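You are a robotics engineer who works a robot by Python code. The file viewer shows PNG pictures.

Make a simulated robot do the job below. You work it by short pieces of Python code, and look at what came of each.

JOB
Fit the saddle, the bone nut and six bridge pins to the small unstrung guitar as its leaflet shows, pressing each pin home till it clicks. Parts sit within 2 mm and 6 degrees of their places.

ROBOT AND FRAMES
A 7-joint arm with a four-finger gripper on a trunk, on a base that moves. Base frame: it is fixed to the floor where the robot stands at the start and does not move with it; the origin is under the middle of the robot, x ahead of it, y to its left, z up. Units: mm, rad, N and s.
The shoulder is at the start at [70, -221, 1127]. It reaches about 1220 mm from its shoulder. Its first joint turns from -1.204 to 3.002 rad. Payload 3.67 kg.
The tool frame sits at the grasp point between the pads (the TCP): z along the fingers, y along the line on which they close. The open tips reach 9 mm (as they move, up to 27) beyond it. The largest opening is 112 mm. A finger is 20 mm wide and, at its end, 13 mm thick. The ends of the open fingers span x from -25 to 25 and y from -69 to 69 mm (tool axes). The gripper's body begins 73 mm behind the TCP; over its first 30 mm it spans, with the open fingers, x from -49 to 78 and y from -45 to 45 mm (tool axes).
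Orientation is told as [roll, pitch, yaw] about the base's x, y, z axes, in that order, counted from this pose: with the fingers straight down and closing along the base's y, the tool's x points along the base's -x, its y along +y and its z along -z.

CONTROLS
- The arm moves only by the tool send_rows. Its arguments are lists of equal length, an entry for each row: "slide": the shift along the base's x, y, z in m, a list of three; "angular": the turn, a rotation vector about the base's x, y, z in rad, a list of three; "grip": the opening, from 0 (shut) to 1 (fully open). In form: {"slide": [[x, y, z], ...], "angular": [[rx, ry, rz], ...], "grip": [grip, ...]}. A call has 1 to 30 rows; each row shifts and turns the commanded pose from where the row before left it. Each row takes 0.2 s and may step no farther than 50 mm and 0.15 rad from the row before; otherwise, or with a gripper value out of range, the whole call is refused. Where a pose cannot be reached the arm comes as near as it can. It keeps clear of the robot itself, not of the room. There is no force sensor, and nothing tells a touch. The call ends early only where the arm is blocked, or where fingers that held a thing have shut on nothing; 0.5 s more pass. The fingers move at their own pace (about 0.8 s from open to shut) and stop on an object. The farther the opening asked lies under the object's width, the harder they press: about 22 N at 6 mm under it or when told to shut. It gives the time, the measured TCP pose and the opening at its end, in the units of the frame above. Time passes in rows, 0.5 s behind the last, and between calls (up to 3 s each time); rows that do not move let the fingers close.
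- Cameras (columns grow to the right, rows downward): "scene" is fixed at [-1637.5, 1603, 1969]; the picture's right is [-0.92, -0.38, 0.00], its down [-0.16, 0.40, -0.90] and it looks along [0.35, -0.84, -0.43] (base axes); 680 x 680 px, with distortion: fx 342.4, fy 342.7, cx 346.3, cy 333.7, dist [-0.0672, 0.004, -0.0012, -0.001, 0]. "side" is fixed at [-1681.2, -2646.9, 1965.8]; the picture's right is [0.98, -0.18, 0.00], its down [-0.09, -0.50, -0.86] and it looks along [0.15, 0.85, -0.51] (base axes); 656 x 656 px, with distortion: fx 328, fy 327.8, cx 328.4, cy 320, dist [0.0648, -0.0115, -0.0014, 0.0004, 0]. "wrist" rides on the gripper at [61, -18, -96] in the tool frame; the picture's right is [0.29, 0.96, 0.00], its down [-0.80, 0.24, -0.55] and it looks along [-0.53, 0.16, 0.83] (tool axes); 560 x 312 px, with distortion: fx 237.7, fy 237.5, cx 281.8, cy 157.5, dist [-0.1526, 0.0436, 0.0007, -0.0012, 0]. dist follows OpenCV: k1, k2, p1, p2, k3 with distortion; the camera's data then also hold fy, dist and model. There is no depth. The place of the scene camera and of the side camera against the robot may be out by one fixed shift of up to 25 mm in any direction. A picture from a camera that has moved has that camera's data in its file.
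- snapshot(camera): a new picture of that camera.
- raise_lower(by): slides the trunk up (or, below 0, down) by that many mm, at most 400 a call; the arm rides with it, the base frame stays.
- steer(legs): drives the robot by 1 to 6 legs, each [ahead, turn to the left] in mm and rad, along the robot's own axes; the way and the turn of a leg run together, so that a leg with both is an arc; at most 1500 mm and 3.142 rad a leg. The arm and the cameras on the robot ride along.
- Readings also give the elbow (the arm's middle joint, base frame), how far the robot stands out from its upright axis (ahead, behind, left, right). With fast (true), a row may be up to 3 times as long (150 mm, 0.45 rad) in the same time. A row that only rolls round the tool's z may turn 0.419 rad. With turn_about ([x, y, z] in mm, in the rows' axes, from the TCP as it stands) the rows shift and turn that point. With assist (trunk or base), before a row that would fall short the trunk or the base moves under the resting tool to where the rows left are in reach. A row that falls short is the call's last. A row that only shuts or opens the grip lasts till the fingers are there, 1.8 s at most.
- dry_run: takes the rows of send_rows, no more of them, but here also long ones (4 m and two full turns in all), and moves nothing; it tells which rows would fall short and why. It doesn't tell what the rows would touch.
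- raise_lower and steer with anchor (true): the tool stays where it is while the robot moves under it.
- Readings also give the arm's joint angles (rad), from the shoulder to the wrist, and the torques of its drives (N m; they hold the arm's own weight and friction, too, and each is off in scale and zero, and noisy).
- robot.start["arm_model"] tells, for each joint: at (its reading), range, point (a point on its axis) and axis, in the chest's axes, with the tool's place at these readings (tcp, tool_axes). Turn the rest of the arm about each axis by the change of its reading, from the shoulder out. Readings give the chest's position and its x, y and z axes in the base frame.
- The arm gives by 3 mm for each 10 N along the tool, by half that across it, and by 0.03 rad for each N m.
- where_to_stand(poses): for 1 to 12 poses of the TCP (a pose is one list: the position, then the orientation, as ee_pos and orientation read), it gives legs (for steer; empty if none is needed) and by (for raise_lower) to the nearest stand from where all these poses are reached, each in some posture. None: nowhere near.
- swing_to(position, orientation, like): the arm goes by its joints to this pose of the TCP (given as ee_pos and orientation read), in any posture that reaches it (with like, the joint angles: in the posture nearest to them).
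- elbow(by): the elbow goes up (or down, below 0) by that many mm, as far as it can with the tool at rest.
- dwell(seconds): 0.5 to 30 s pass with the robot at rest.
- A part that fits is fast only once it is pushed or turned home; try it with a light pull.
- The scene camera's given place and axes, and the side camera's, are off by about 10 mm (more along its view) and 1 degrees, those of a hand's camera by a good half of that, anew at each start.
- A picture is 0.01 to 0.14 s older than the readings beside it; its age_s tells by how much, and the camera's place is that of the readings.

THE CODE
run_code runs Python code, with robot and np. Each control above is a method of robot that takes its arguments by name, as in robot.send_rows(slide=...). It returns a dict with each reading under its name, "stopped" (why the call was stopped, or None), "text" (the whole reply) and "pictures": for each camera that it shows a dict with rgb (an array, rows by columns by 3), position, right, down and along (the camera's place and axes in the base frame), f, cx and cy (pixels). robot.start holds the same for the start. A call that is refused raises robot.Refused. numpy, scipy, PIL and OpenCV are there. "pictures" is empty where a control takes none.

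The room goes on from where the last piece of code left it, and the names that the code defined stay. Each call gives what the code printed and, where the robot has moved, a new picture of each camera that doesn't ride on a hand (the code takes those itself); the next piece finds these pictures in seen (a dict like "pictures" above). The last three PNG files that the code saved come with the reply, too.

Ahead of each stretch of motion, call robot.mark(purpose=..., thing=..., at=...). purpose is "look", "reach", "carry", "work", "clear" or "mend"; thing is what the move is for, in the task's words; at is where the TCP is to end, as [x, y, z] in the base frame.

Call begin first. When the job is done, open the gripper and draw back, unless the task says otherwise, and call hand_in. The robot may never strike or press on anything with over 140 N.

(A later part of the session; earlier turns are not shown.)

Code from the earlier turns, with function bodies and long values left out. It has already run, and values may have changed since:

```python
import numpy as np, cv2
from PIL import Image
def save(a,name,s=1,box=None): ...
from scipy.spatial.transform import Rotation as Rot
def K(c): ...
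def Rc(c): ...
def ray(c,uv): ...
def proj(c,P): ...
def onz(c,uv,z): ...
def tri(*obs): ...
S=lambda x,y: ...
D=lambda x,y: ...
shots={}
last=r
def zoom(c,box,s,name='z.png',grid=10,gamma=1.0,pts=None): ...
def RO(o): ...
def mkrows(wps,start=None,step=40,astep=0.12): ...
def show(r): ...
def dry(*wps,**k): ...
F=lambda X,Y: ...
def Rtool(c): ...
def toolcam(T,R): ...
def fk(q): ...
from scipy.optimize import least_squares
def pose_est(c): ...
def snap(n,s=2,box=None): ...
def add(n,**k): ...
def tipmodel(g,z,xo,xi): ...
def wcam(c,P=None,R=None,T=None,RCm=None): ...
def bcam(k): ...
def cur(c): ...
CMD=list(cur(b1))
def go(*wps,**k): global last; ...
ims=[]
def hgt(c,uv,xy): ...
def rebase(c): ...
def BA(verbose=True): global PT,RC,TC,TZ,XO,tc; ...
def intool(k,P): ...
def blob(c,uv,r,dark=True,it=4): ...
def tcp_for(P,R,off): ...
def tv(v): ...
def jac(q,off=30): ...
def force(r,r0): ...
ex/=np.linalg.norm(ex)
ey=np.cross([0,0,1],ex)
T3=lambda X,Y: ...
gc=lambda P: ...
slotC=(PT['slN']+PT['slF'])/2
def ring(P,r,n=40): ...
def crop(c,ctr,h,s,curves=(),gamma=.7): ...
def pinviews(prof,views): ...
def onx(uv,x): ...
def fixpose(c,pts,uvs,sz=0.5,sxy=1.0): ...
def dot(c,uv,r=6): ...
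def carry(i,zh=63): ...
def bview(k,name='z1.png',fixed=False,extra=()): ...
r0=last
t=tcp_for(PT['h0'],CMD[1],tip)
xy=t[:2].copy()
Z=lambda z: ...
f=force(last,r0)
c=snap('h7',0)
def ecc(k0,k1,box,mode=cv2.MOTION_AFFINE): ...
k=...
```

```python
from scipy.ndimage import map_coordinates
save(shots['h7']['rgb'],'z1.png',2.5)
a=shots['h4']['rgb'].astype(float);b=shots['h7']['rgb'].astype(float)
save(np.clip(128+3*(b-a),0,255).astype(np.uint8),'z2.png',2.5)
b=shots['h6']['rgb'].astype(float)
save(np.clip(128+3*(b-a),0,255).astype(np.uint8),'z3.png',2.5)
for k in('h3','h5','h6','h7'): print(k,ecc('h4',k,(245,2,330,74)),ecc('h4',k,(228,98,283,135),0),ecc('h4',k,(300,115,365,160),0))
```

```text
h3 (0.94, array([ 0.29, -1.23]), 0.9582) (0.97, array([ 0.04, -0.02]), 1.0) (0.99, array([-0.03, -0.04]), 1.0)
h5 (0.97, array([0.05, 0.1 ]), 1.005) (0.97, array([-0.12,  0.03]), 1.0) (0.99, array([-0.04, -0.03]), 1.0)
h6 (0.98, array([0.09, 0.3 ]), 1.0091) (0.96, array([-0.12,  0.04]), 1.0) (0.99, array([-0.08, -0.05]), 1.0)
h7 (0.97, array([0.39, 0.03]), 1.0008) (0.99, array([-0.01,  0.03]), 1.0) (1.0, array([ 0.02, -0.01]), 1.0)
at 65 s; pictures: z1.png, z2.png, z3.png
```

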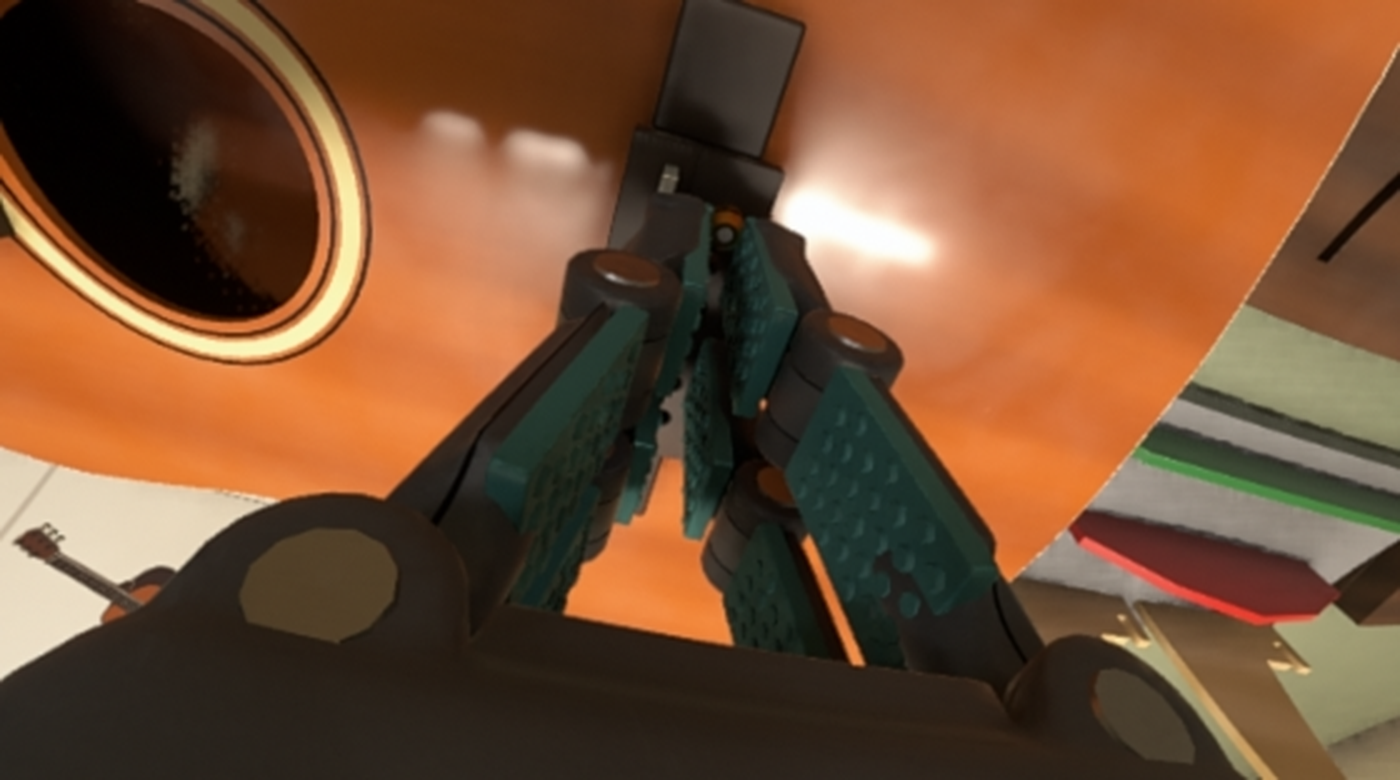

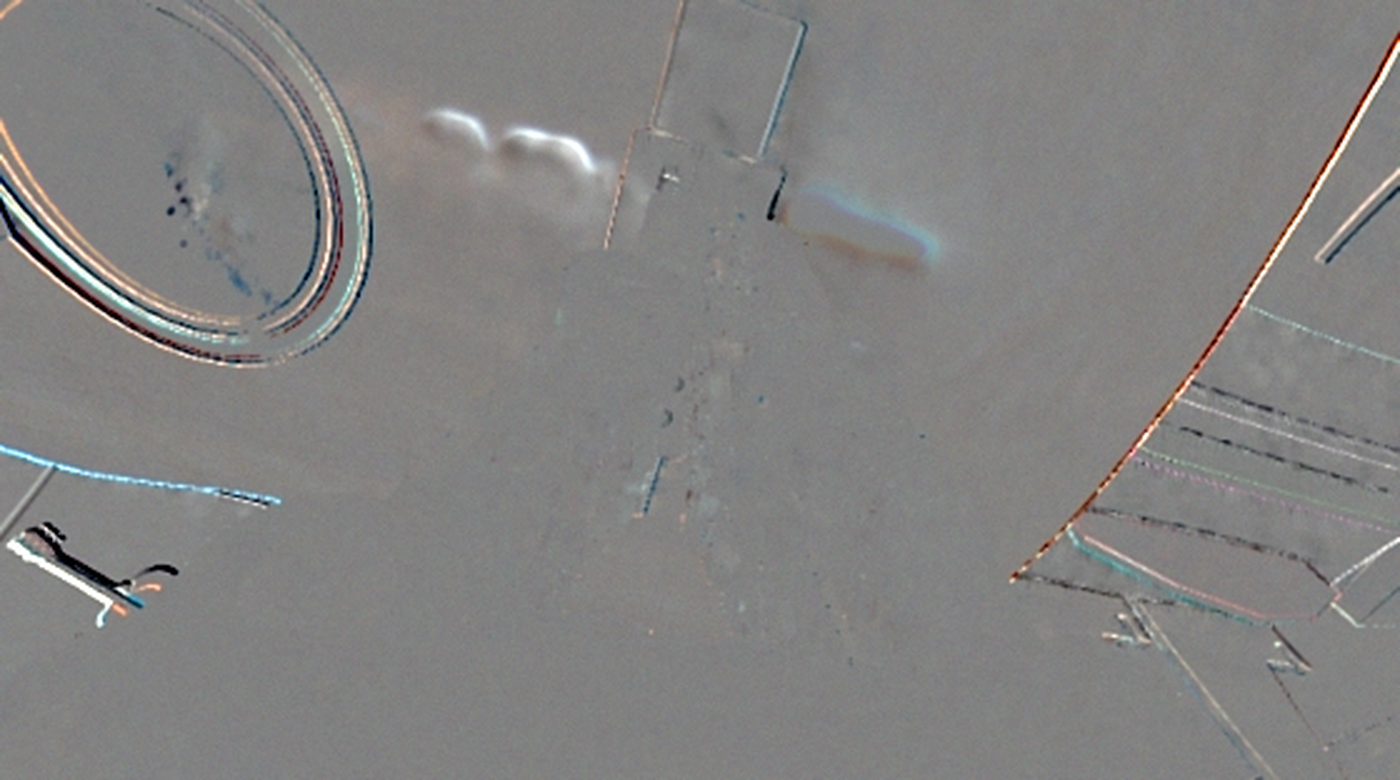

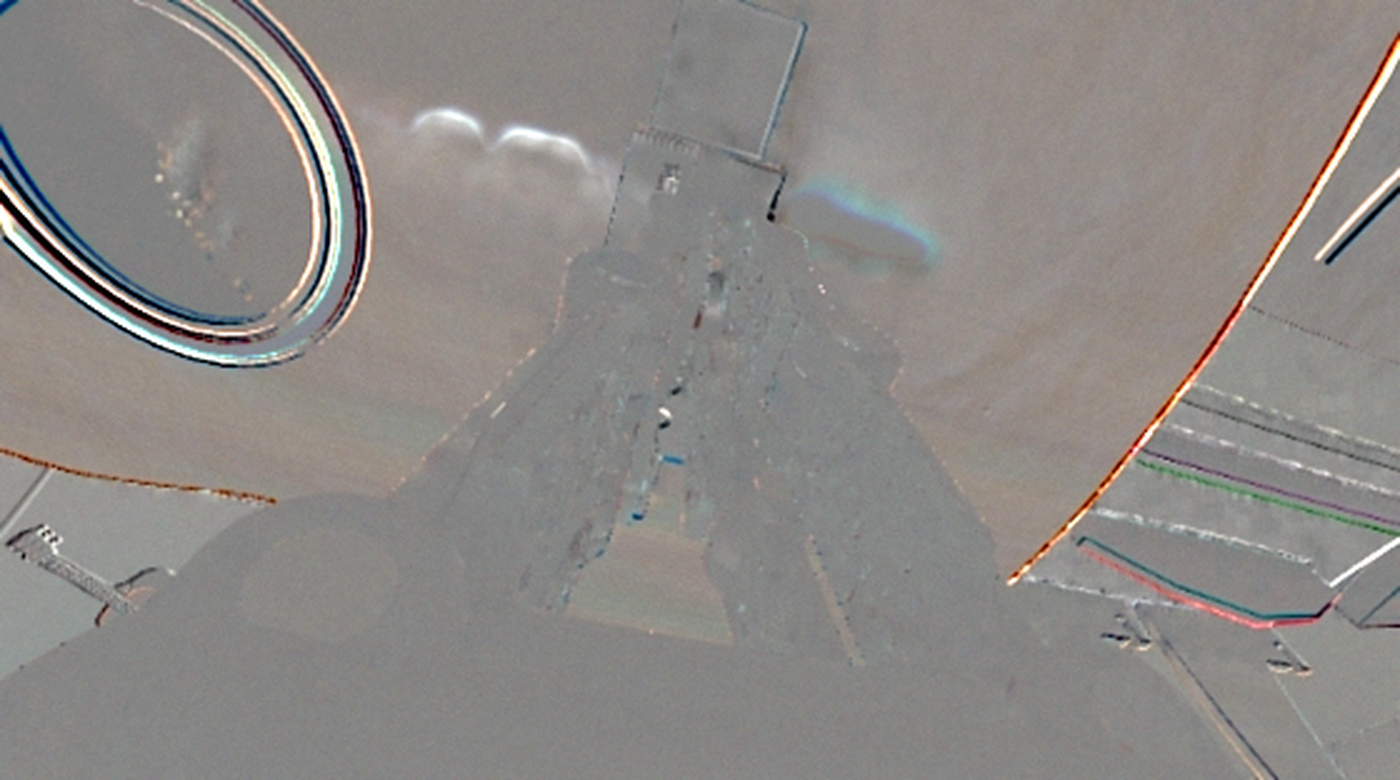

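```python
def hp(c,s=0.7):
    g=np.log(c['rgb'].astype(np.float32).mean(2)+15);h=cv2.GaussianBlur(g,(0,0),s)-cv2.GaussianBlur(g,(0,0),s*3)
    return h/np.sqrt(cv2.GaussianBlur(h*h,(0,0),s*5)+0.03**2)
def rays(c,uv):
    p=cv2.undistortPointsIter(uv.reshape(-1,1,2).astype(float),K(c),np.array(c['dist'],float),None,None,(3,100,1e-9))[:,0]
    return np.c_[p,np.ones(len(p))]@Rc(c).T
def planepts(c,uv,z): d=rays(c,uv);return c['position']+d*((z-c['position'][2])/d[:,2])[:,None]
ref=bcam('h1');zb=PT['h0'][2]
yy,xx=np.mgrid[3:240,3:557];uvall=np.c_[xx.ravel(),yy.ravel()]
def gcs(P): return np.c_[(P-slotC)@ex,(P-slotC)@ey]
Gt=gcs(planepts(ref,uvall,865));Gb=gcs(planepts(ref,uvall,zb))
rgb=ref['rgb'].astype(float);orange=((rgb[...,0]>1.45*rgb[...,1])&(rgb[...,0]>140)&(rgb[...,1]>1.3*rgb[...,2])).astype(np.uint8)
edge=(cv2.dilate(orange,np.ones((5,5)))-cv2.erode(orange,np.ones((5,5))))[uvall[:,1],uvall[:,0]]>0
yel=(rgb[...,1]>0.75*rgb[...,0])&(rgb[...,0]>100)&(rgb[...,2]<0.7*rgb[...,0]);m=yel[uvall[:,1],uvall[:,0]]&(uvall[:,0]<175)&(uvall[:,1]<135)
s=least_squares(lambda x:np.hypot(*(Gt[m]-x[:2]).T)-x[2],[0,-130,45],loss='soft_l1');ros=s.x;print(ros)
rr=np.hypot(*(Gt-ros[:2]).T)
mTop=((abs(rr-ros[2]+1)<7)&(Gt[:,1]>ros[1]-30))|(edge&(Gt[:,1]>120)&(uvall[:,1]<205)&(uvall[:,0]>410))|(edge&(uvall[:,0]<150)&(uvall[:,1]>140)&(uvall[:,1]<185)&(rr>60))
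mWing=(Gb[:,0]>-80)&(Gb[:,0]<-46)&(Gb[:,1]>-10)&(Gb[:,1]<24)
mBr=(Gb[:,0]>-44)&(uvall[:,1]<70)&(Gb[:,1]>-13)&(Gb[:,1]<27)&~((abs(Gb[:,1])<4)&(Gb[:,0]>-38))&~((Gb[:,0]>-36)&(abs(Gb[:,1]-14)<6))
vis=ref['rgb'].copy()
for m,col in((mTop,0),(mWing,1),(mBr,2)): vis[uvall[m,1],uvall[m,0],col]=255
save(vis,'z1.png',2)
ZT=[865.,868.]
def model(zt,zw): return np.vstack([planepts(ref,uvall[m],z) for m,z in((mTop,zt),(mWing,zw),(mBr,zb))])
UVm=np.vstack([uvall[m] for m in(mTop,mWing,mBr)])
gmask=np.ones((312,560),np.uint8)
cv2.fillPoly(gmask,[np.array([(0,250),(50,240),(90,195),(150,188),(215,125),(220,95),(245,92),(255,72),(285,73),(325,85),(345,115),(372,135),(410,215),(420,250),(560,250),(560,312),(0,312)])],0)
gmask[:3]=0;gmask[:,:3]=0;gmask[:,-3:]=0
def align(k,freez=False,quiet=False,mask=None):
    c=shots[k];x=np.zeros(8);mk=gmask if mask is None else mask;M0=model(*ZT)
    def cam(x): return wcam(c,c['P']+x[:3],Rot.from_rotvec(x[3:6]/1000).as_matrix()@c['R'])
    for sg in(2.0,1.1,0.7):
        A=hp(ref,sg)[UVm[:,1],UVm[:,0]];B=hp(c,sg*(ref['position'][2]-867)/(cam(x)['position'][2]-867))
        q=proj(cam(x),model(ZT[0]+x[6],ZT[1]+x[7]));ok=map_coordinates(mk,[q[:,1],q[:,0]],order=0,cval=0)>0
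        def f(x):
            q=proj(cam(x),(model(ZT[0]+x[6],ZT[1]+x[7]) if freez else M0)[ok])
            return np.r_[(map_coordinates(B,[q[:,1],q[:,0]],order=1,mode='nearest',output=np.float64)-A[ok])/.6,x[:3]/2,x[3:6]/1.5,x[6:]/10]
        def J(x): return np.array([(f(x+e*.08)-f(x-e*.08))/.16 for e in np.eye(8)]).T
        s=least_squares(f,x,J,loss='soft_l1',max_nfev=20);x=s.x
    c['Pb']=c['P']+x[:3];c['Rb']=Rot.from_rotvec(x[3:6]/1000).as_matrix()@c['R']
    if not quiet: print(k,'Pb',c['Pb'],'d',x[:6],'rms',round(float(np.sqrt((s.fun**2).mean())*.6),2),int(ok.sum()))
    return x
for k in('h4','c3','c2'): print(align(k,True)[6:])
```

```text
[   1.27 -124.42   49.48]
h4 Pb [960.51 505.9  910.16] d [-0.12  0.24  0.51  0.82 -0.89 -1.74] rms 0.34 8520
[2.5  3.22]
c3 Pb [962.62 490.25 902.85] d [-0.02  0.11  1.01  0.25 -2.71  0.3 ] rms 0.4 7635
[3.03 1.03]
c2 Pb [962.33 489.44 908.35] d [ 0.07 -0.26  0.68 -1.05  0.32 -0.24] rms 0.41 7851
[1.96 0.33]
at 65 s; pictures: z1.png
```

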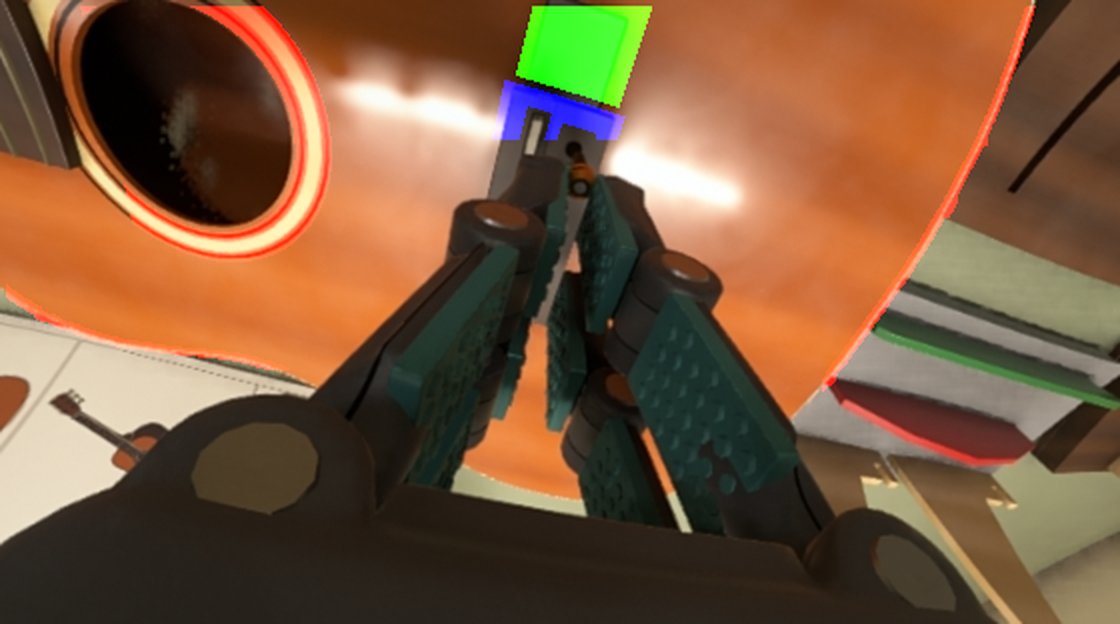

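```python
ZT=[866.,869.]
for k in('c1','c2','c3','c4','h2','h3','h4','h5','h6','h7'):
    align(k);print('   hole in tool',intool(k,PT['h0']))
```

```text
c1 Pb [964.56 490.55 935.2 ] d [-0.22  0.31 -0.07 -0.62  2.77  0.07] rms 0.49 8266
   hole in tool [30.18 13.6  61.06]
c2 Pb [962.43 489.47 908.27] d [ 0.16 -0.23  0.6  -1.83  2.13 -1.03] rms 0.41 7851
   hole in tool [28.3  14.76 34.43]
c3 Pb [962.72 490.23 902.55] d [ 0.08  0.09  0.71 -0.68  0.14 -0.53] rms 0.41 7656
   hole in tool [28.37 13.91 28.69]
c4 Pb [962.68 490.26 902.06] d [-0.12 -0.03  0.75 -1.48  1.42 -1.29] rms 0.41 7636
   hole in tool [28.38 13.87 28.15]
h2 Pb [961.27 506.26 927.94] d [-0.05 -0.08 -0.03 -0.25 -1.52 -0.78] rms 0.35 8874
   hole in tool [21.56 -0.66 53.97]
h3 Pb [960.64 505.58 916.04] d [ 0.26  0.37 -0.21 -1.16  1.05 -1.55] rms 0.37 8718
   hole in tool [21.06  0.18 42.14]
h4 Pb [960.52 505.87 909.92] d [-0.11  0.21  0.27  0.89 -1.05 -1.83] rms 0.34 8513
   hole in tool [20.85 -0.07 36.02]
h5 Pb [960.53 505.94 909.17] d [ 0.21  0.2  -0.39 -0.31 -1.06 -0.63] rms 0.36 8468
   hole in tool [20.88 -0.09 35.23]
h6 Pb [960.37 505.95 908.72] d [ 0.08  0.31  0.03  0.13 -1.78 -0.84] rms 0.36 8459
   hole in tool [20.84 -0.08 34.71]
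h7 Pb [960.37 505.76 909.83] d [ 0.82 -0.16 -0.66 -1.12  0.03 -2.43] rms 0.35 8495
   hole in tool [20.9   0.15 35.83]
at 65 s; pictures: none, as the robot has not moved
```

```python
go((Z(914.0),None,0,3.5));f=force(last,r0);c=snap('h8',0);print('F',f,c['P'],dot(c,(289.6,93.4),5))
align('h8');print('   hole in tool',intool('h8',PT['h0']))
```

```text
t 65.6 pos [959.7, 505.9, 913.4] ori [-0.001, -0.001, -0.363] gap 7.8 stop None 
 q [1.988, 0.122, 1.079, 1.648, 1.991, 1.14, -1.445] tq [51.67, 10.6, 23.06, -6.29, 0.65, 0.21, -0.37] chest [268.9, 332.1, 1126.7]
 fk-cmd [-1.05 -0.47  0.02] [ 0.8 -0.5  1.7] ee-cmd [-0.94 -0.03 -0.6 ]
F [-1.23  0.86 -0.58] [959.74 505.27 913.33] [289.67  93.44]
h8 Pb [960.57 505.62 913.14] d [ 0.83  0.35 -0.19 -0.71 -0.96 -2.18] rms 0.35 8613
   hole in tool [21.08  0.15 39.18]
at 66 s; pictures: scene, side
```

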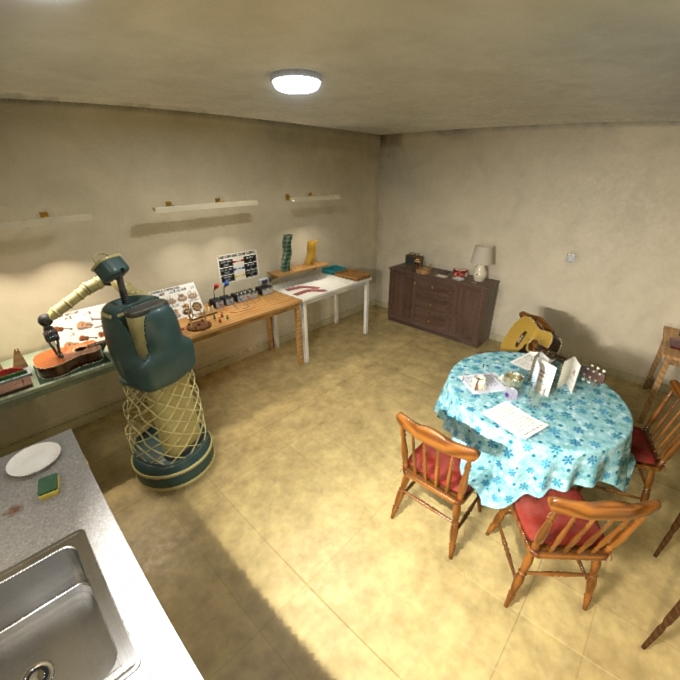

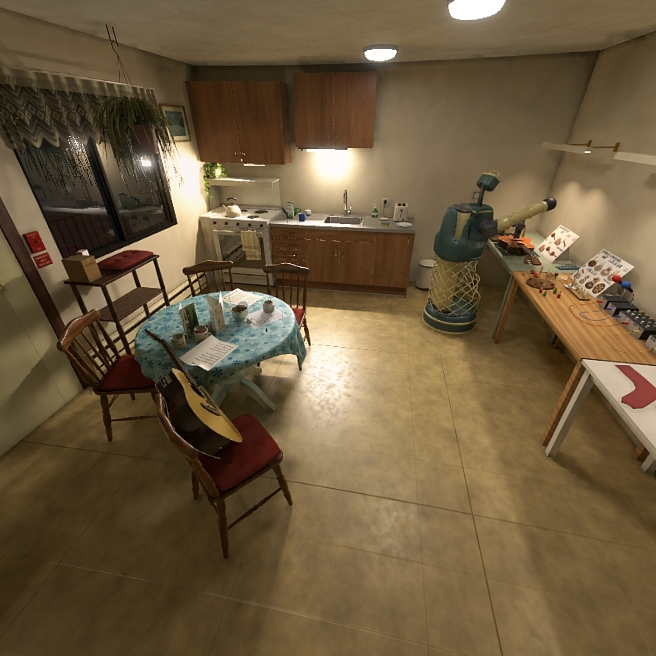

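```python
def rect(c,O,ax,ay,xr,yr,s,gamma=.8):
    X,Y=np.meshgrid(np.arange(xr[0],xr[1],1/s),np.arange(yr[1],yr[0],-1/s))
    P=O+X.reshape(-1,1)*ax+Y.reshape(-1,1)*ay;q=proj(c,P).reshape(*X.shape,2).astype(np.float32)
    im=cv2.remap((255*(c['rgb']/255.)**gamma).astype(np.uint8),q[...,0],q[...,1],cv2.INTER_CUBIC)
    for y in range(int(np.ceil(yr[0])),int(yr[1])):
        if y%2==0: Yp=int((yr[1]-y)*s);cv2.putText(im,str(y),(0,Yp+4),0,.35,(0,255,255),1);im[Yp,20::12]=(0,255,0)
    return im
sC=(PT['sadN']+PT['sadF'])/2;sx=PT['sadF']-PT['sadN'];sx/=np.linalg.norm(sx);ez=np.array([0,0,1.])
Image.fromarray(np.vstack([rect(bcam(k),sC,sx,ez,(-42,42),(-14,8),14) for k in('a3','a4')])).save('z1.png')
ims=[]
for k,n in(('a3','dot0'),('a3','dot1'),('a3','dot2'),('d2','dot0'),('d2','dot1'),('a4','dot0'),('a4','dot4')):
    c=bcam(k);v=PT[n]-c['position'];h=np.cross(v,ez);h/=np.linalg.norm(h);print(k,np.degrees(np.arctan2(-v[2],np.hypot(*v[:2]))))
    ims.append(rect(c,PT[n],h,ez,(-7,7),(-24,6),15))
Image.fromarray(np.hstack(ims)).save('z2.png')
```

```text
Traceback (most recent call last):
  File "code53", line 10, in <module>
    Image.fromarray(np.vstack([rect(bcam(k),sC,sx,ez,(-42,42),(-14,8),14) for k in('a3','a4')])).save('z1.png')
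                               ~~~~^^^^^^^^^^^^^^^^^^^^^^^^^^^^^^^^^^^^^^
  File "code53", line 7, in rect
    if y%2==0: Yp=int((yr[1]-y)*s);cv2.putText(im,str(y),(0,Yp+4),0,.35,(0,255,255),1);im[Yp,20::12]=(0,255,0)
                                                                                       ~~^^^^^^^^^^^
IndexError: index 308 is out of bounds for axis 0 with size 308
at 66 s; pictures: none, as the robot has not moved
```

```python
Image.fromarray(np.vstack([rect(bcam(k),sC,sx,ez,(-42,42),(-13,8),14) for k in('a3','a4')])).save('z1.png')
ims=[]
for k,n in(('a3','dot0'),('a3','dot1'),('a3','dot2'),('d2','dot0'),('d2','dot1'),('a4','dot0'),('a4','dot4')):
    c=bcam(k);v=PT[n]-c['position'];h=np.cross(v,ez);h/=np.linalg.norm(h);print(k,np.degrees(np.arctan2(-v[2],np.hypot(*v[:2]))))
    ims.append(rect(c,PT[n],h,ez,(-7,7),(-25,6),15))
Image.fromarray(np.hstack(ims)).save('z2.png')
```

```text
a3 33.856355485960954
a3 33.33128226662751
a3 32.738533101855545
d2 41.22192193819146
d2 38.32778751372759
a4 43.92755032284346
a4 37.12912422456021
at 66 s; pictures: z1.png, z2.png
```

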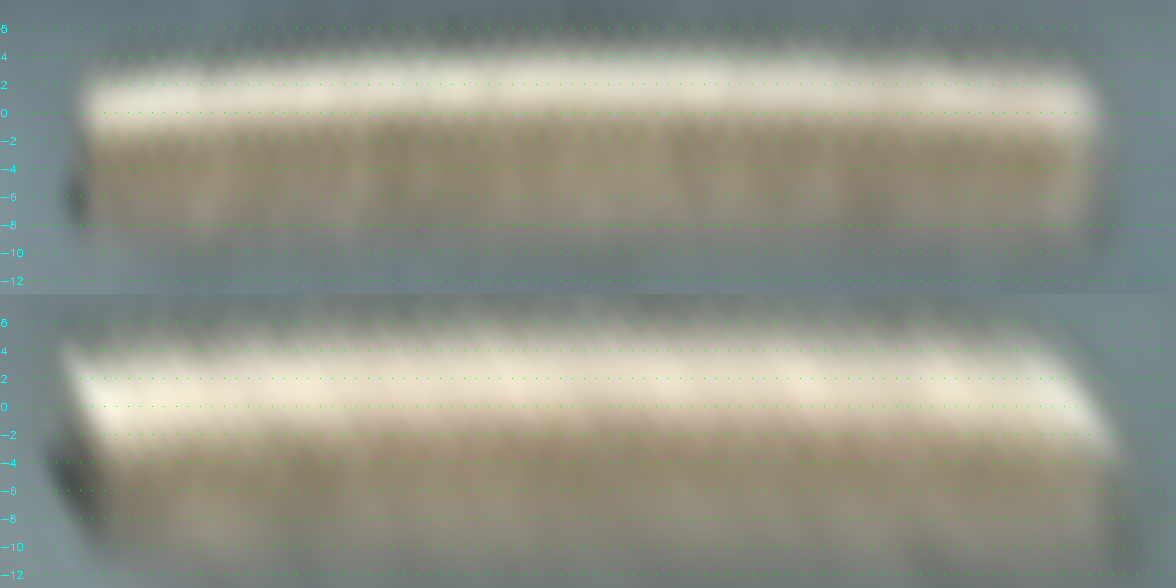

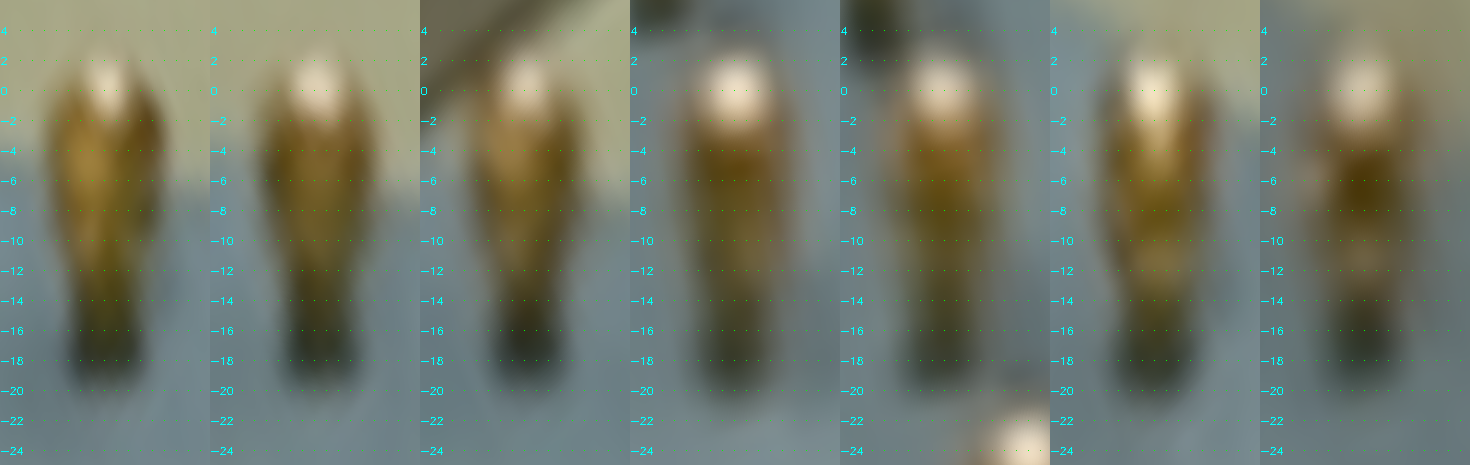

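```python
robot.mark(purpose='mend',thing='bridge pin',at=Z(910).tolist())
go((Z(927),None,0,4.5))
c=snap('h9',0);align('h9');print('   hole in tool',intool('h9',PT['h0']),dot(c,(289.6,93.4),5))
bview('h9',fixed=True)
```

```text
t 66.7 pos [960.2, 505.1, 927.1] ori [-0.001, -0.001, -0.363] gap 7.8 stop None 
 q [2.002, 0.127, 1.089, 1.648, 2.004, 1.155, -1.449] tq [50.33, 8.24, 22.38, -6.27, 0.96, 0.13, -0.38] chest [269.0, 332.1, 1126.6]
 fk-cmd [-1.07 -1.05  0.82] [ 0.2 -0.6 -0.1] ee-cmd [-0.44 -0.83  0.1 ]
h9 Pb [959.98 505.41 926.96] d [ 0.01  0.32 -0.27 -0.94 -0.95 -0.68] rms 0.39 9033
   hole in tool [20.64  0.6  52.99] [289.71  93.45]
at 67 s; pictures: scene, side, z1.png
```

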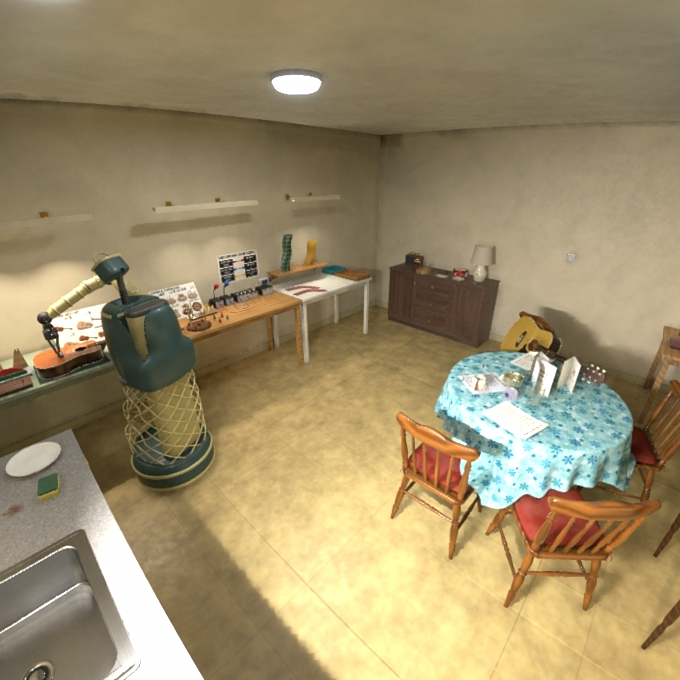

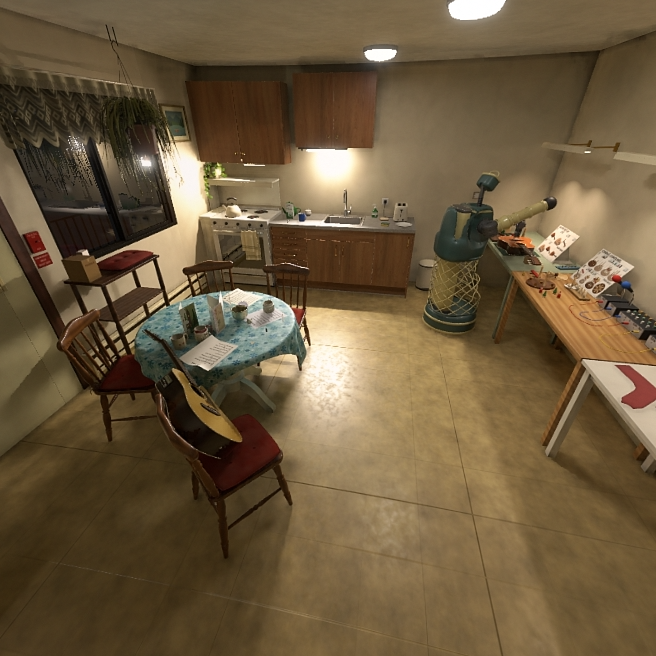

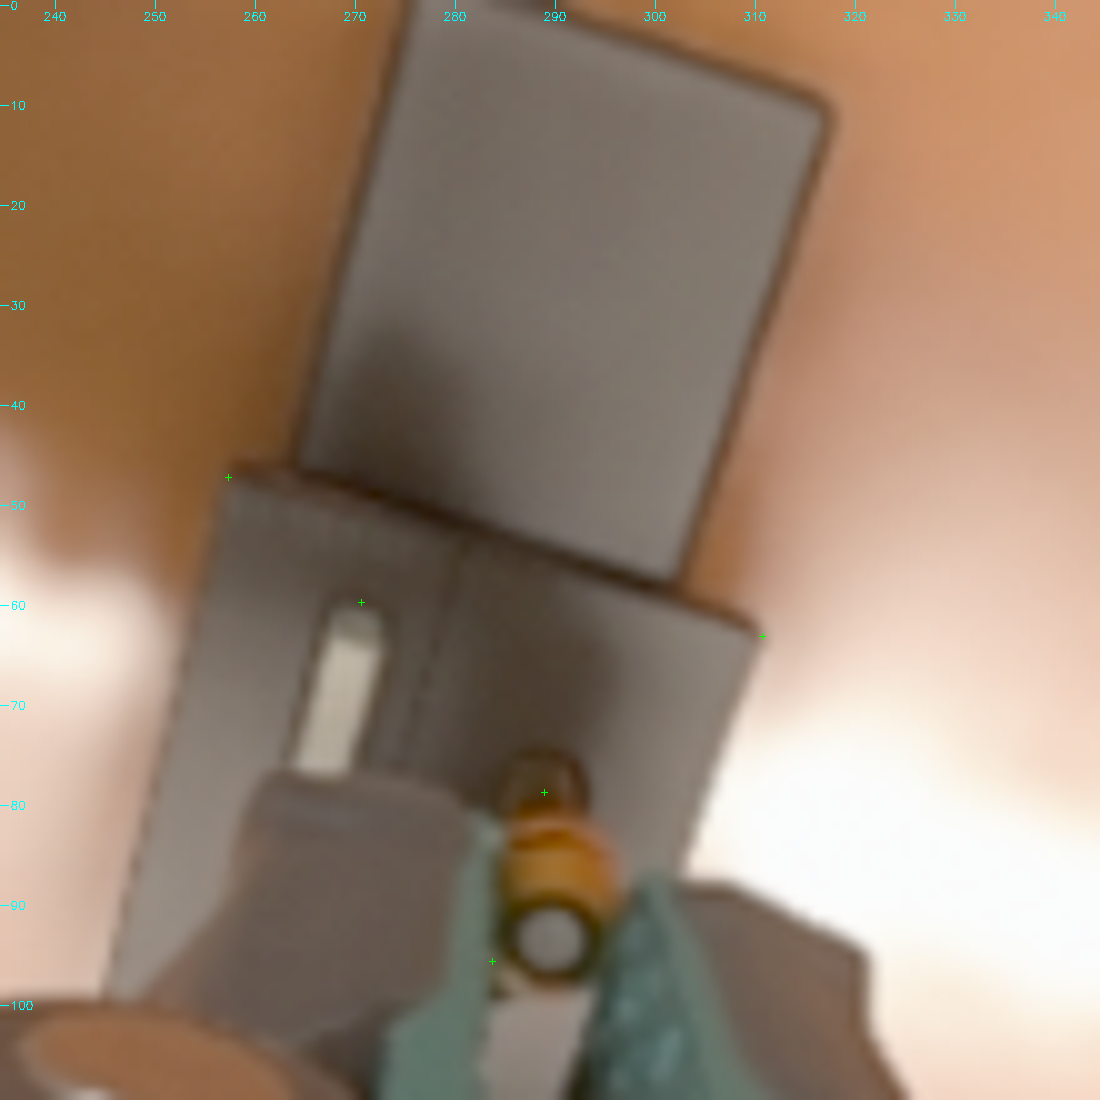

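```python
rebase(shots['h9']);r0=last
t=tcp_for(PT['h0'],CMD[1],[20.95,0.05,45]);xy=t[:2].copy()
robot.mark(purpose='carry',thing='bridge pin',at=Z(910.6).tolist())
go((Z(926.5),None,0),(Z(921),None,0,2.8),(Z(910.6),None,0,3.5));print('F',force(last,r0))
c=snap('h10',0);align('h10');print('   hole in tool',intool('h10',PT['h0']),dot(c,(289.6,93.4),5))
robot.mark(purpose='clear',thing='bridge pin',at=Z(920).tolist())
go((Z(910.6),None,0.15),(Z(910.6),None,0.15),(Z(920),None,0.15,5))
c=snap('h11',0);align('h11');print('   hole in tool',intool('h11',PT['h0']))
bview('h11',fixed=True,extra=[PT['h0']+[0,0,10],PT['h0']+[0,0,15]])
```

```text
t 68.1 pos [961.1, 505.9, 911.2] ori [0.001, 0.003, -0.363] gap 7.8 stop None 
 q [1.984, 0.124, 1.08, 1.646, 1.99, 1.141, -1.445] tq [48.31, 8.66, 19.7, -4.54, 0.85, 0.21, -0.29] chest [269.3, 332.3, 1126.9]
 fk-cmd [ 0.07 -1.1   2.06] [ 2.   3.2 -0.6] ee-cmd [0.63 0.1  0.6 ]
F [-0.38  0.69  4.62]
h10 Pb [960.66 505.57 912.06] d [-0.09 -0.02  0.31 -0.35 -0.77 -0.97] rms 0.34 8574
   hole in tool [21.07  0.14 38.16] [289.69  93.47]
t 69.5 pos [960.4, 506.3, 919.9] ori [0.0, 0.004, -0.36] gap 16.9 stop None 
 q [1.99, 0.126, 1.087, 1.644, 1.997, 1.15, -1.449] tq [50.63, 9.22, 22.82, -6.42, 0.82, -0.01, -0.39] chest [269.6, 332.3, 1126.8]
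 fk-cmd [ 0.36 -0.55  0.12] [ 2.6  3.8 -0.2] ee-cmd [-0.07  0.5  -0.1 ]
h11 Pb [960.69 506.23 919.75] d [-0.08  0.34  0.02 -0.58 -0.15 -2.03] rms 0.39 8794
   hole in tool [20.79 -0.51 45.88]
at 70 s; pictures: scene, side, z1.png
```

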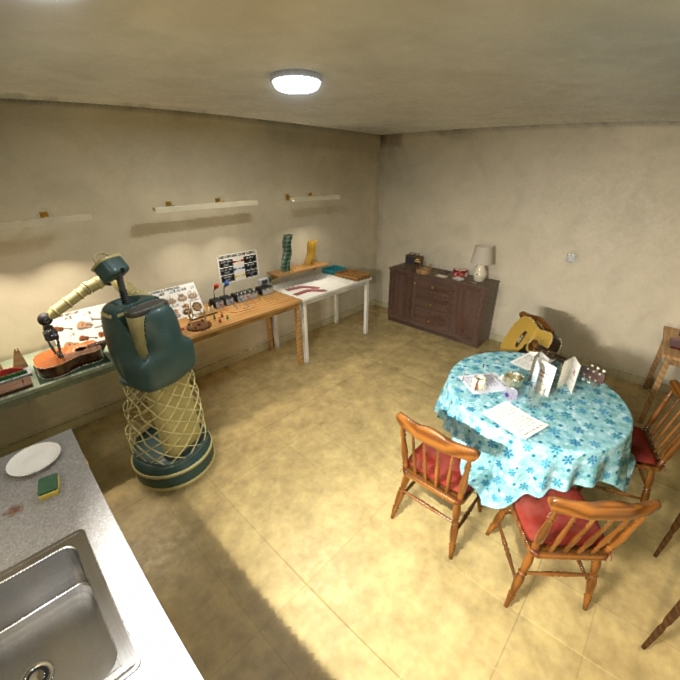

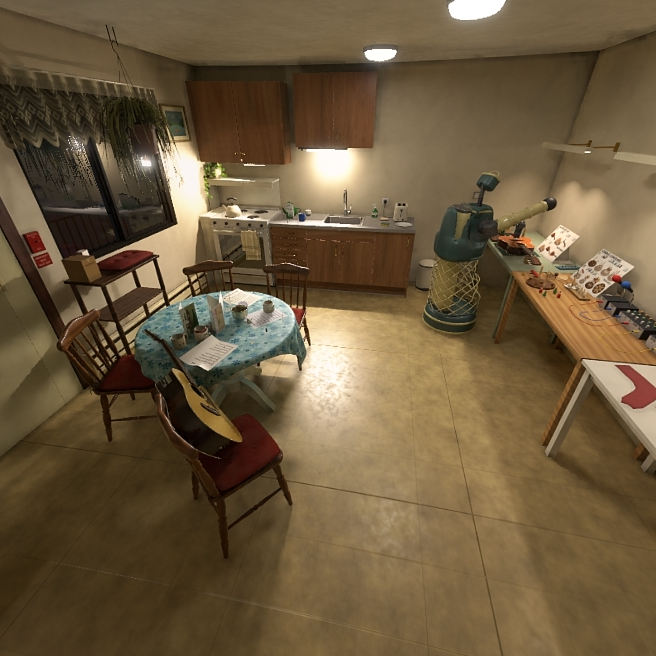

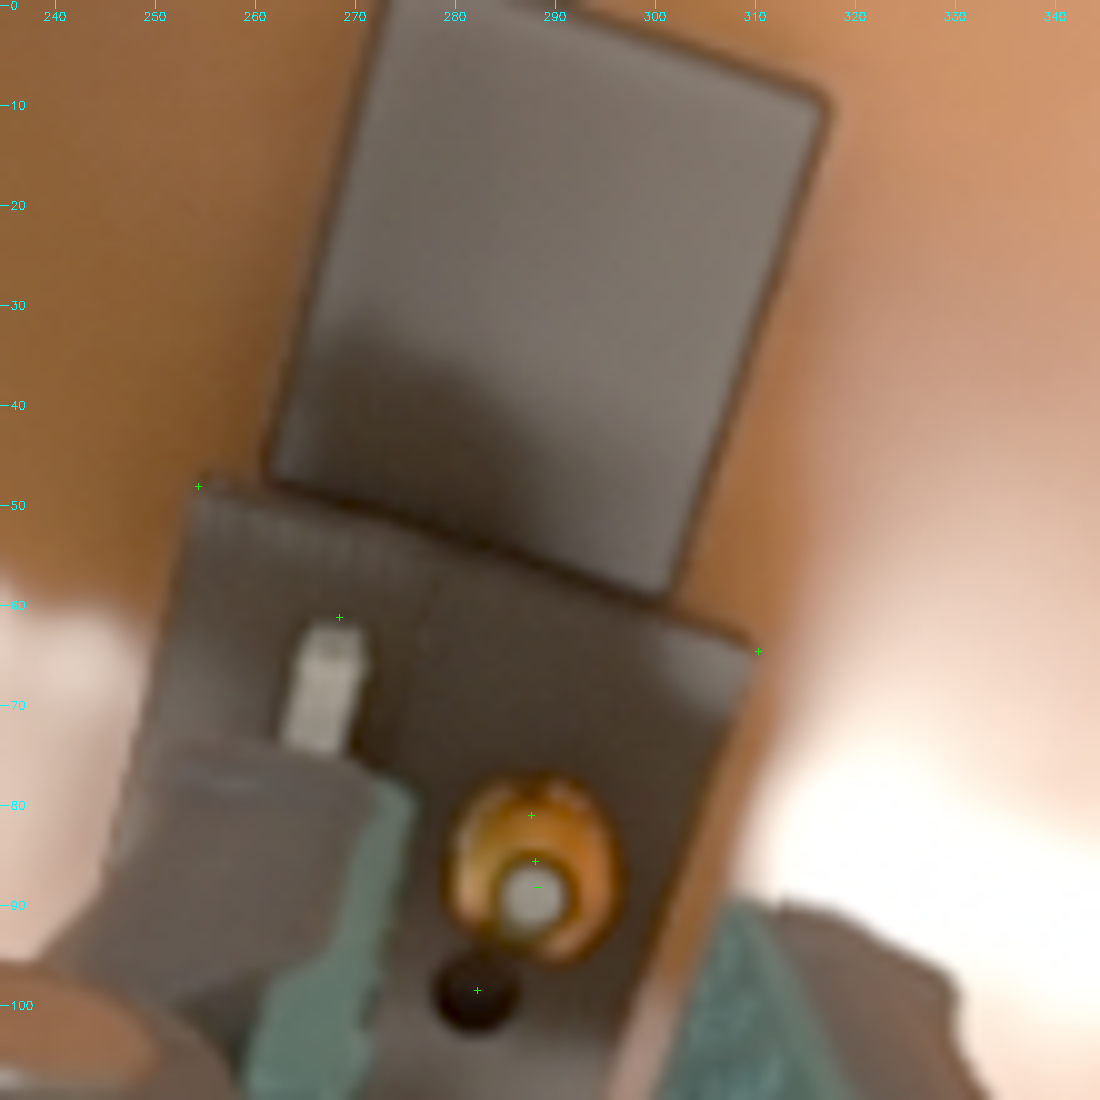

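```python
rebase(shots['h11'])
t=tcp_for(PT['h0'],CMD[1],[19.5,-1,40]);xy=t[:2].copy()
robot.mark(purpose='work',thing='bridge pin',at=Z(911).tolist())
go((Z(922),None,0.15),(Z(922),None,0));r0=last
for z,k in((911,'h12'),(906,'h13'),(902,'h14')):
    go((Z(z),None,0,2.8));f=force(last,r0);c=snap(k,0);align(k);print('F',f,'hole in tool',intool(k,PT['h0']))
bview(k,fixed=True)
```

```text
t 70.2 pos [959.7, 506.6, 921.1] ori [0.0, 0.004, -0.36] gap 0.0 stop None 
 q [1.991, 0.126, 1.089, 1.646, 1.998, 1.152, -1.445] tq [49.81, 8.62, 22.38, -6.44, 0.92, -0.03, -0.42] chest [269.6, 332.3, 1126.8]
 fk-cmd [-0.25 -1.44 -0.79] [-0.6  1.1 -1. ] ee-cmd [ 0.06 -0.56 -0.9 ]
t 71.4 pos [960.1, 507.2, 911.5] ori [0.0, 0.006, -0.363] gap 0.0 stop None 
 q [1.981, 0.122, 1.084, 1.642, 1.991, 1.143, -1.445] tq [46.8, 6.51, 20.35, -4.87, 0.84, -0.17, -0.21] chest [269.3, 332.2, 1126.8]
 fk-cmd [ 0.87 -0.08  1.97] [1.6 1.5 0.1] ee-cmd [0.46 0.04 0.5 ]
h12 Pb [960.13 506.99 912.17] d [ 0.03 -0.14  0.22 -0.89  0.51 -1.04] rms 0.33 8665
F [-0.18 -0.67  5.48] hole in tool [19.93 -1.01 38.34]
t 72.0 pos [960.6, 506.6, 910.0] ori [0.0, 0.007, -0.361] gap 0.0 stop None 
 q [1.977, 0.122, 1.082, 1.642, 1.99, 1.141, -1.445] tq [44.1, 4.74, 19.24, -4.15, 0.65, -0.32, -0.38] chest [269.1, 332.0, 1126.9]
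 fk-cmd [ 0.57 -0.58  3.62] [ 1.5  4.4 -0.3] ee-cmd [ 0.96 -0.56  4.  ]
h13 Pb [960.28 506.86 909.54] d [ 0.05  0.2   0.03 -0.53 -1.38 -1.61] rms 0.34 8586
F [-0.76 -1.41  9.52] hole in tool [20.1  -0.97 35.73]
t 72.5 pos [960.6, 506.6, 909.7] ori [0.002, 0.011, -0.36] gap 0.0 stop None 
 q [1.974, 0.124, 1.084, 1.641, 1.99, 1.141, -1.449] tq [38.56, 5.7, 14.66, -2.98, 0.68, -0.07, -0.39] chest [269.9, 331.1, 1128.1]
 fk-cmd [ 0.92 -0.66  7.12] [4.4 6.6 1.9] ee-cmd [ 0.96 -0.56  7.7 ]
h14 Pb [960.27 506.9  909.27] d [-0.33  0.18  0.09 -0.71 -2.02 -2.28] rms 0.33 8578
F [-0.71 -0.13 18.16] hole in tool [19.98 -1.05 35.51]
at 73 s; pictures: scene, side, z1.png
```

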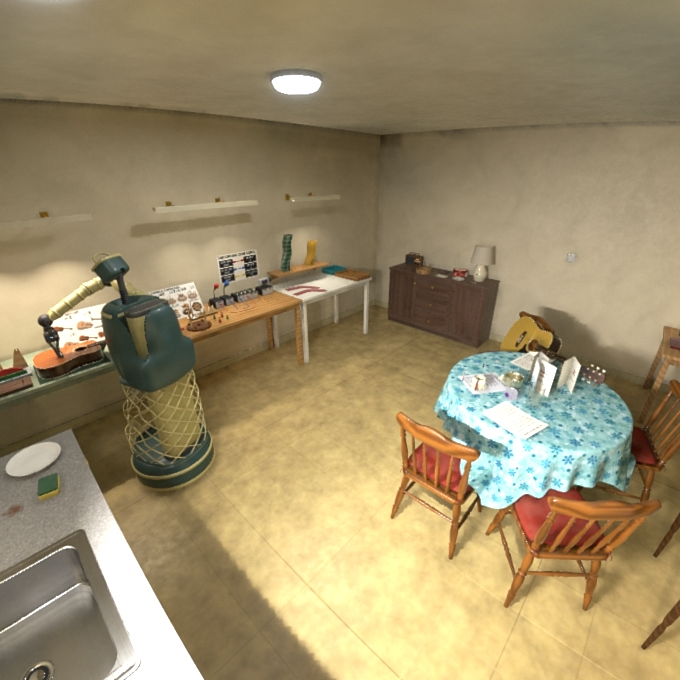

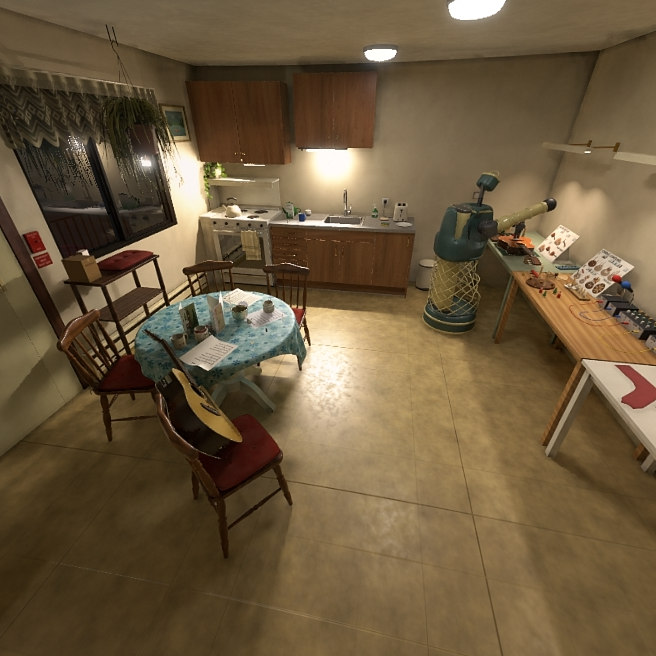

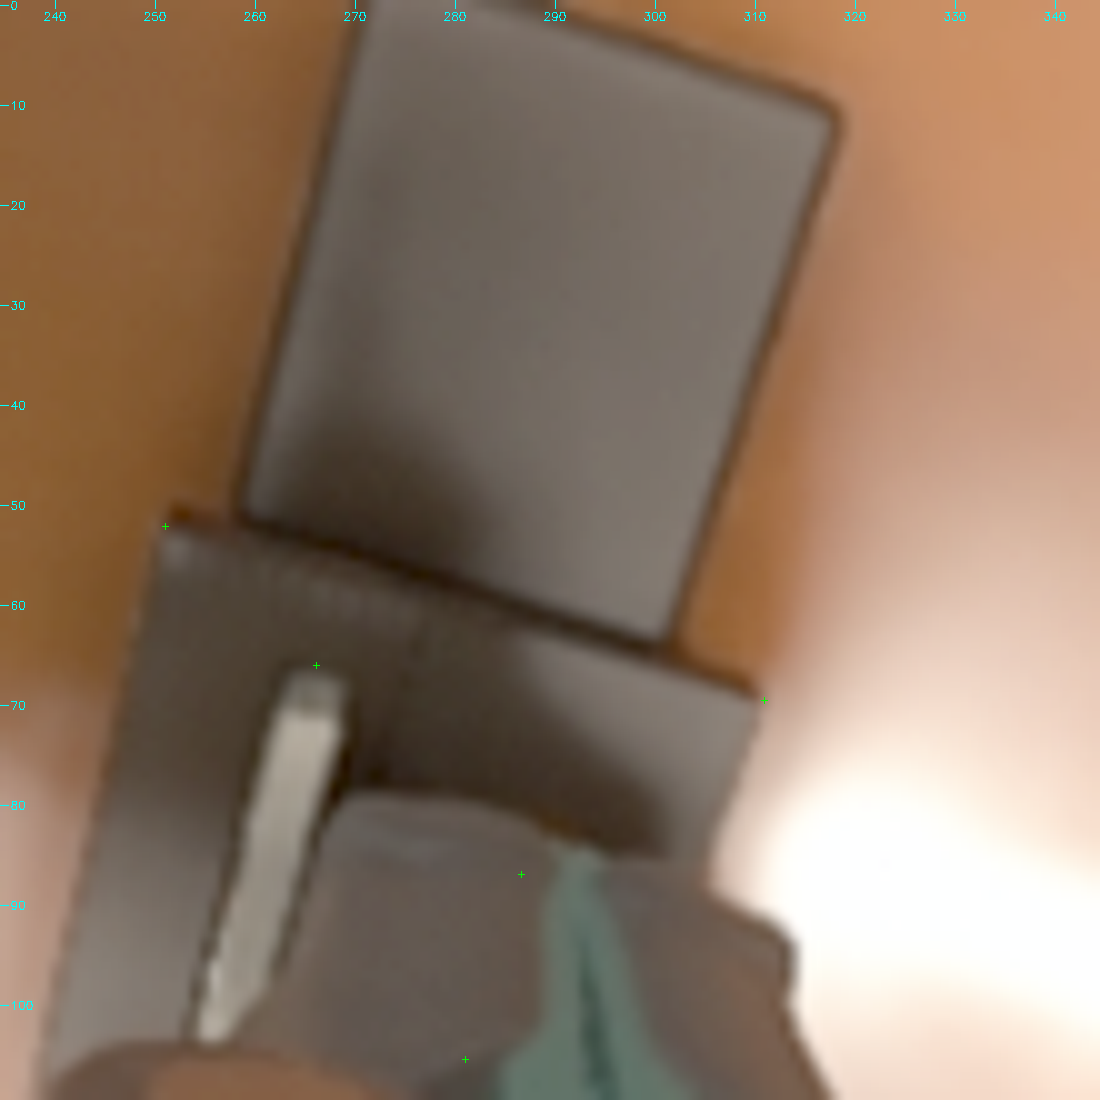

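```python
k='h15';go((Z(898),None,0,2.8));f=force(last,r0);c=snap(k,0);align(k);print('F',f,'hole in tool',intool(k,PT['h0']))
robot.mark(purpose='clear',thing='bridge pin',at=Z(920).tolist())
go((Z(913),None,0,5),(Z(920),None,0.18,4))
k='h16';c=snap(k,0);align(k);print('hole in tool',intool(k,PT['h0']))
bview(k,fixed=True,extra=[PT['h0']+[0,0,9]])
for k in('h11','h16'):
    uv=dot(shots[k],proj(bcam(k),PT['h0']+[0,0,16 if k=='h11' else 9])[0],5);print(k,uv,hgt(bcam(k),uv,PT['h0'])-PT['h0'])
```

```text
t 73.1 pos [960.5, 506.6, 909.6] ori [0.006, 0.008, -0.363] gap 0.0 stop None 
 q [1.974, 0.126, 1.084, 1.642, 1.986, 1.138, -1.447] tq [33.64, 2.33, 8.37, 0.14, 0.87, 0.37, -0.26] chest [269.4, 331.2, 1128.2]
 fk-cmd [ 2.05 -1.19 11.23] [7.  2.9 0.5] ee-cmd [ 0.86 -0.56 11.6 ]
h15 Pb [960.17 506.89 909.09] d [-0.52 -0.09  0.09 -0.59 -0.79 -1.15] rms 0.33 8580
F [ 0.5   1.34 29.27] hole in tool [19.94 -1.14 35.3 ]
t 74.5 pos [958.4, 507.0, 919.9] ori [-0.002, -0.003, -0.363] gap 20.3 stop None 
 q [1.995, 0.119, 1.082, 1.646, 1.998, 1.147, -1.445] tq [49.89, 9.82, 20.7, -6.08, 0.83, 0.05, -0.17] chest [269.4, 331.9, 1127.4]
 fk-cmd [-0.72 -0.08 -0.44] [-4.9 -3.3  2.5] ee-cmd [-1.24 -0.16 -0.1 ]
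h16 Pb [959.79 507.41 919.33] d [ 0.58  0.03  0.03 -1.07 -0.01 -2.42] rms 0.39 8853
hole in tool [19.78 -1.12 45.35]
h11 [287.87  89.2 ] [ 0.01 -0.27 16.73]
h16 [286.52  87.48] [ 0.    0.07 10.23]
at 74 s; pictures: scene, side, z1.png
```

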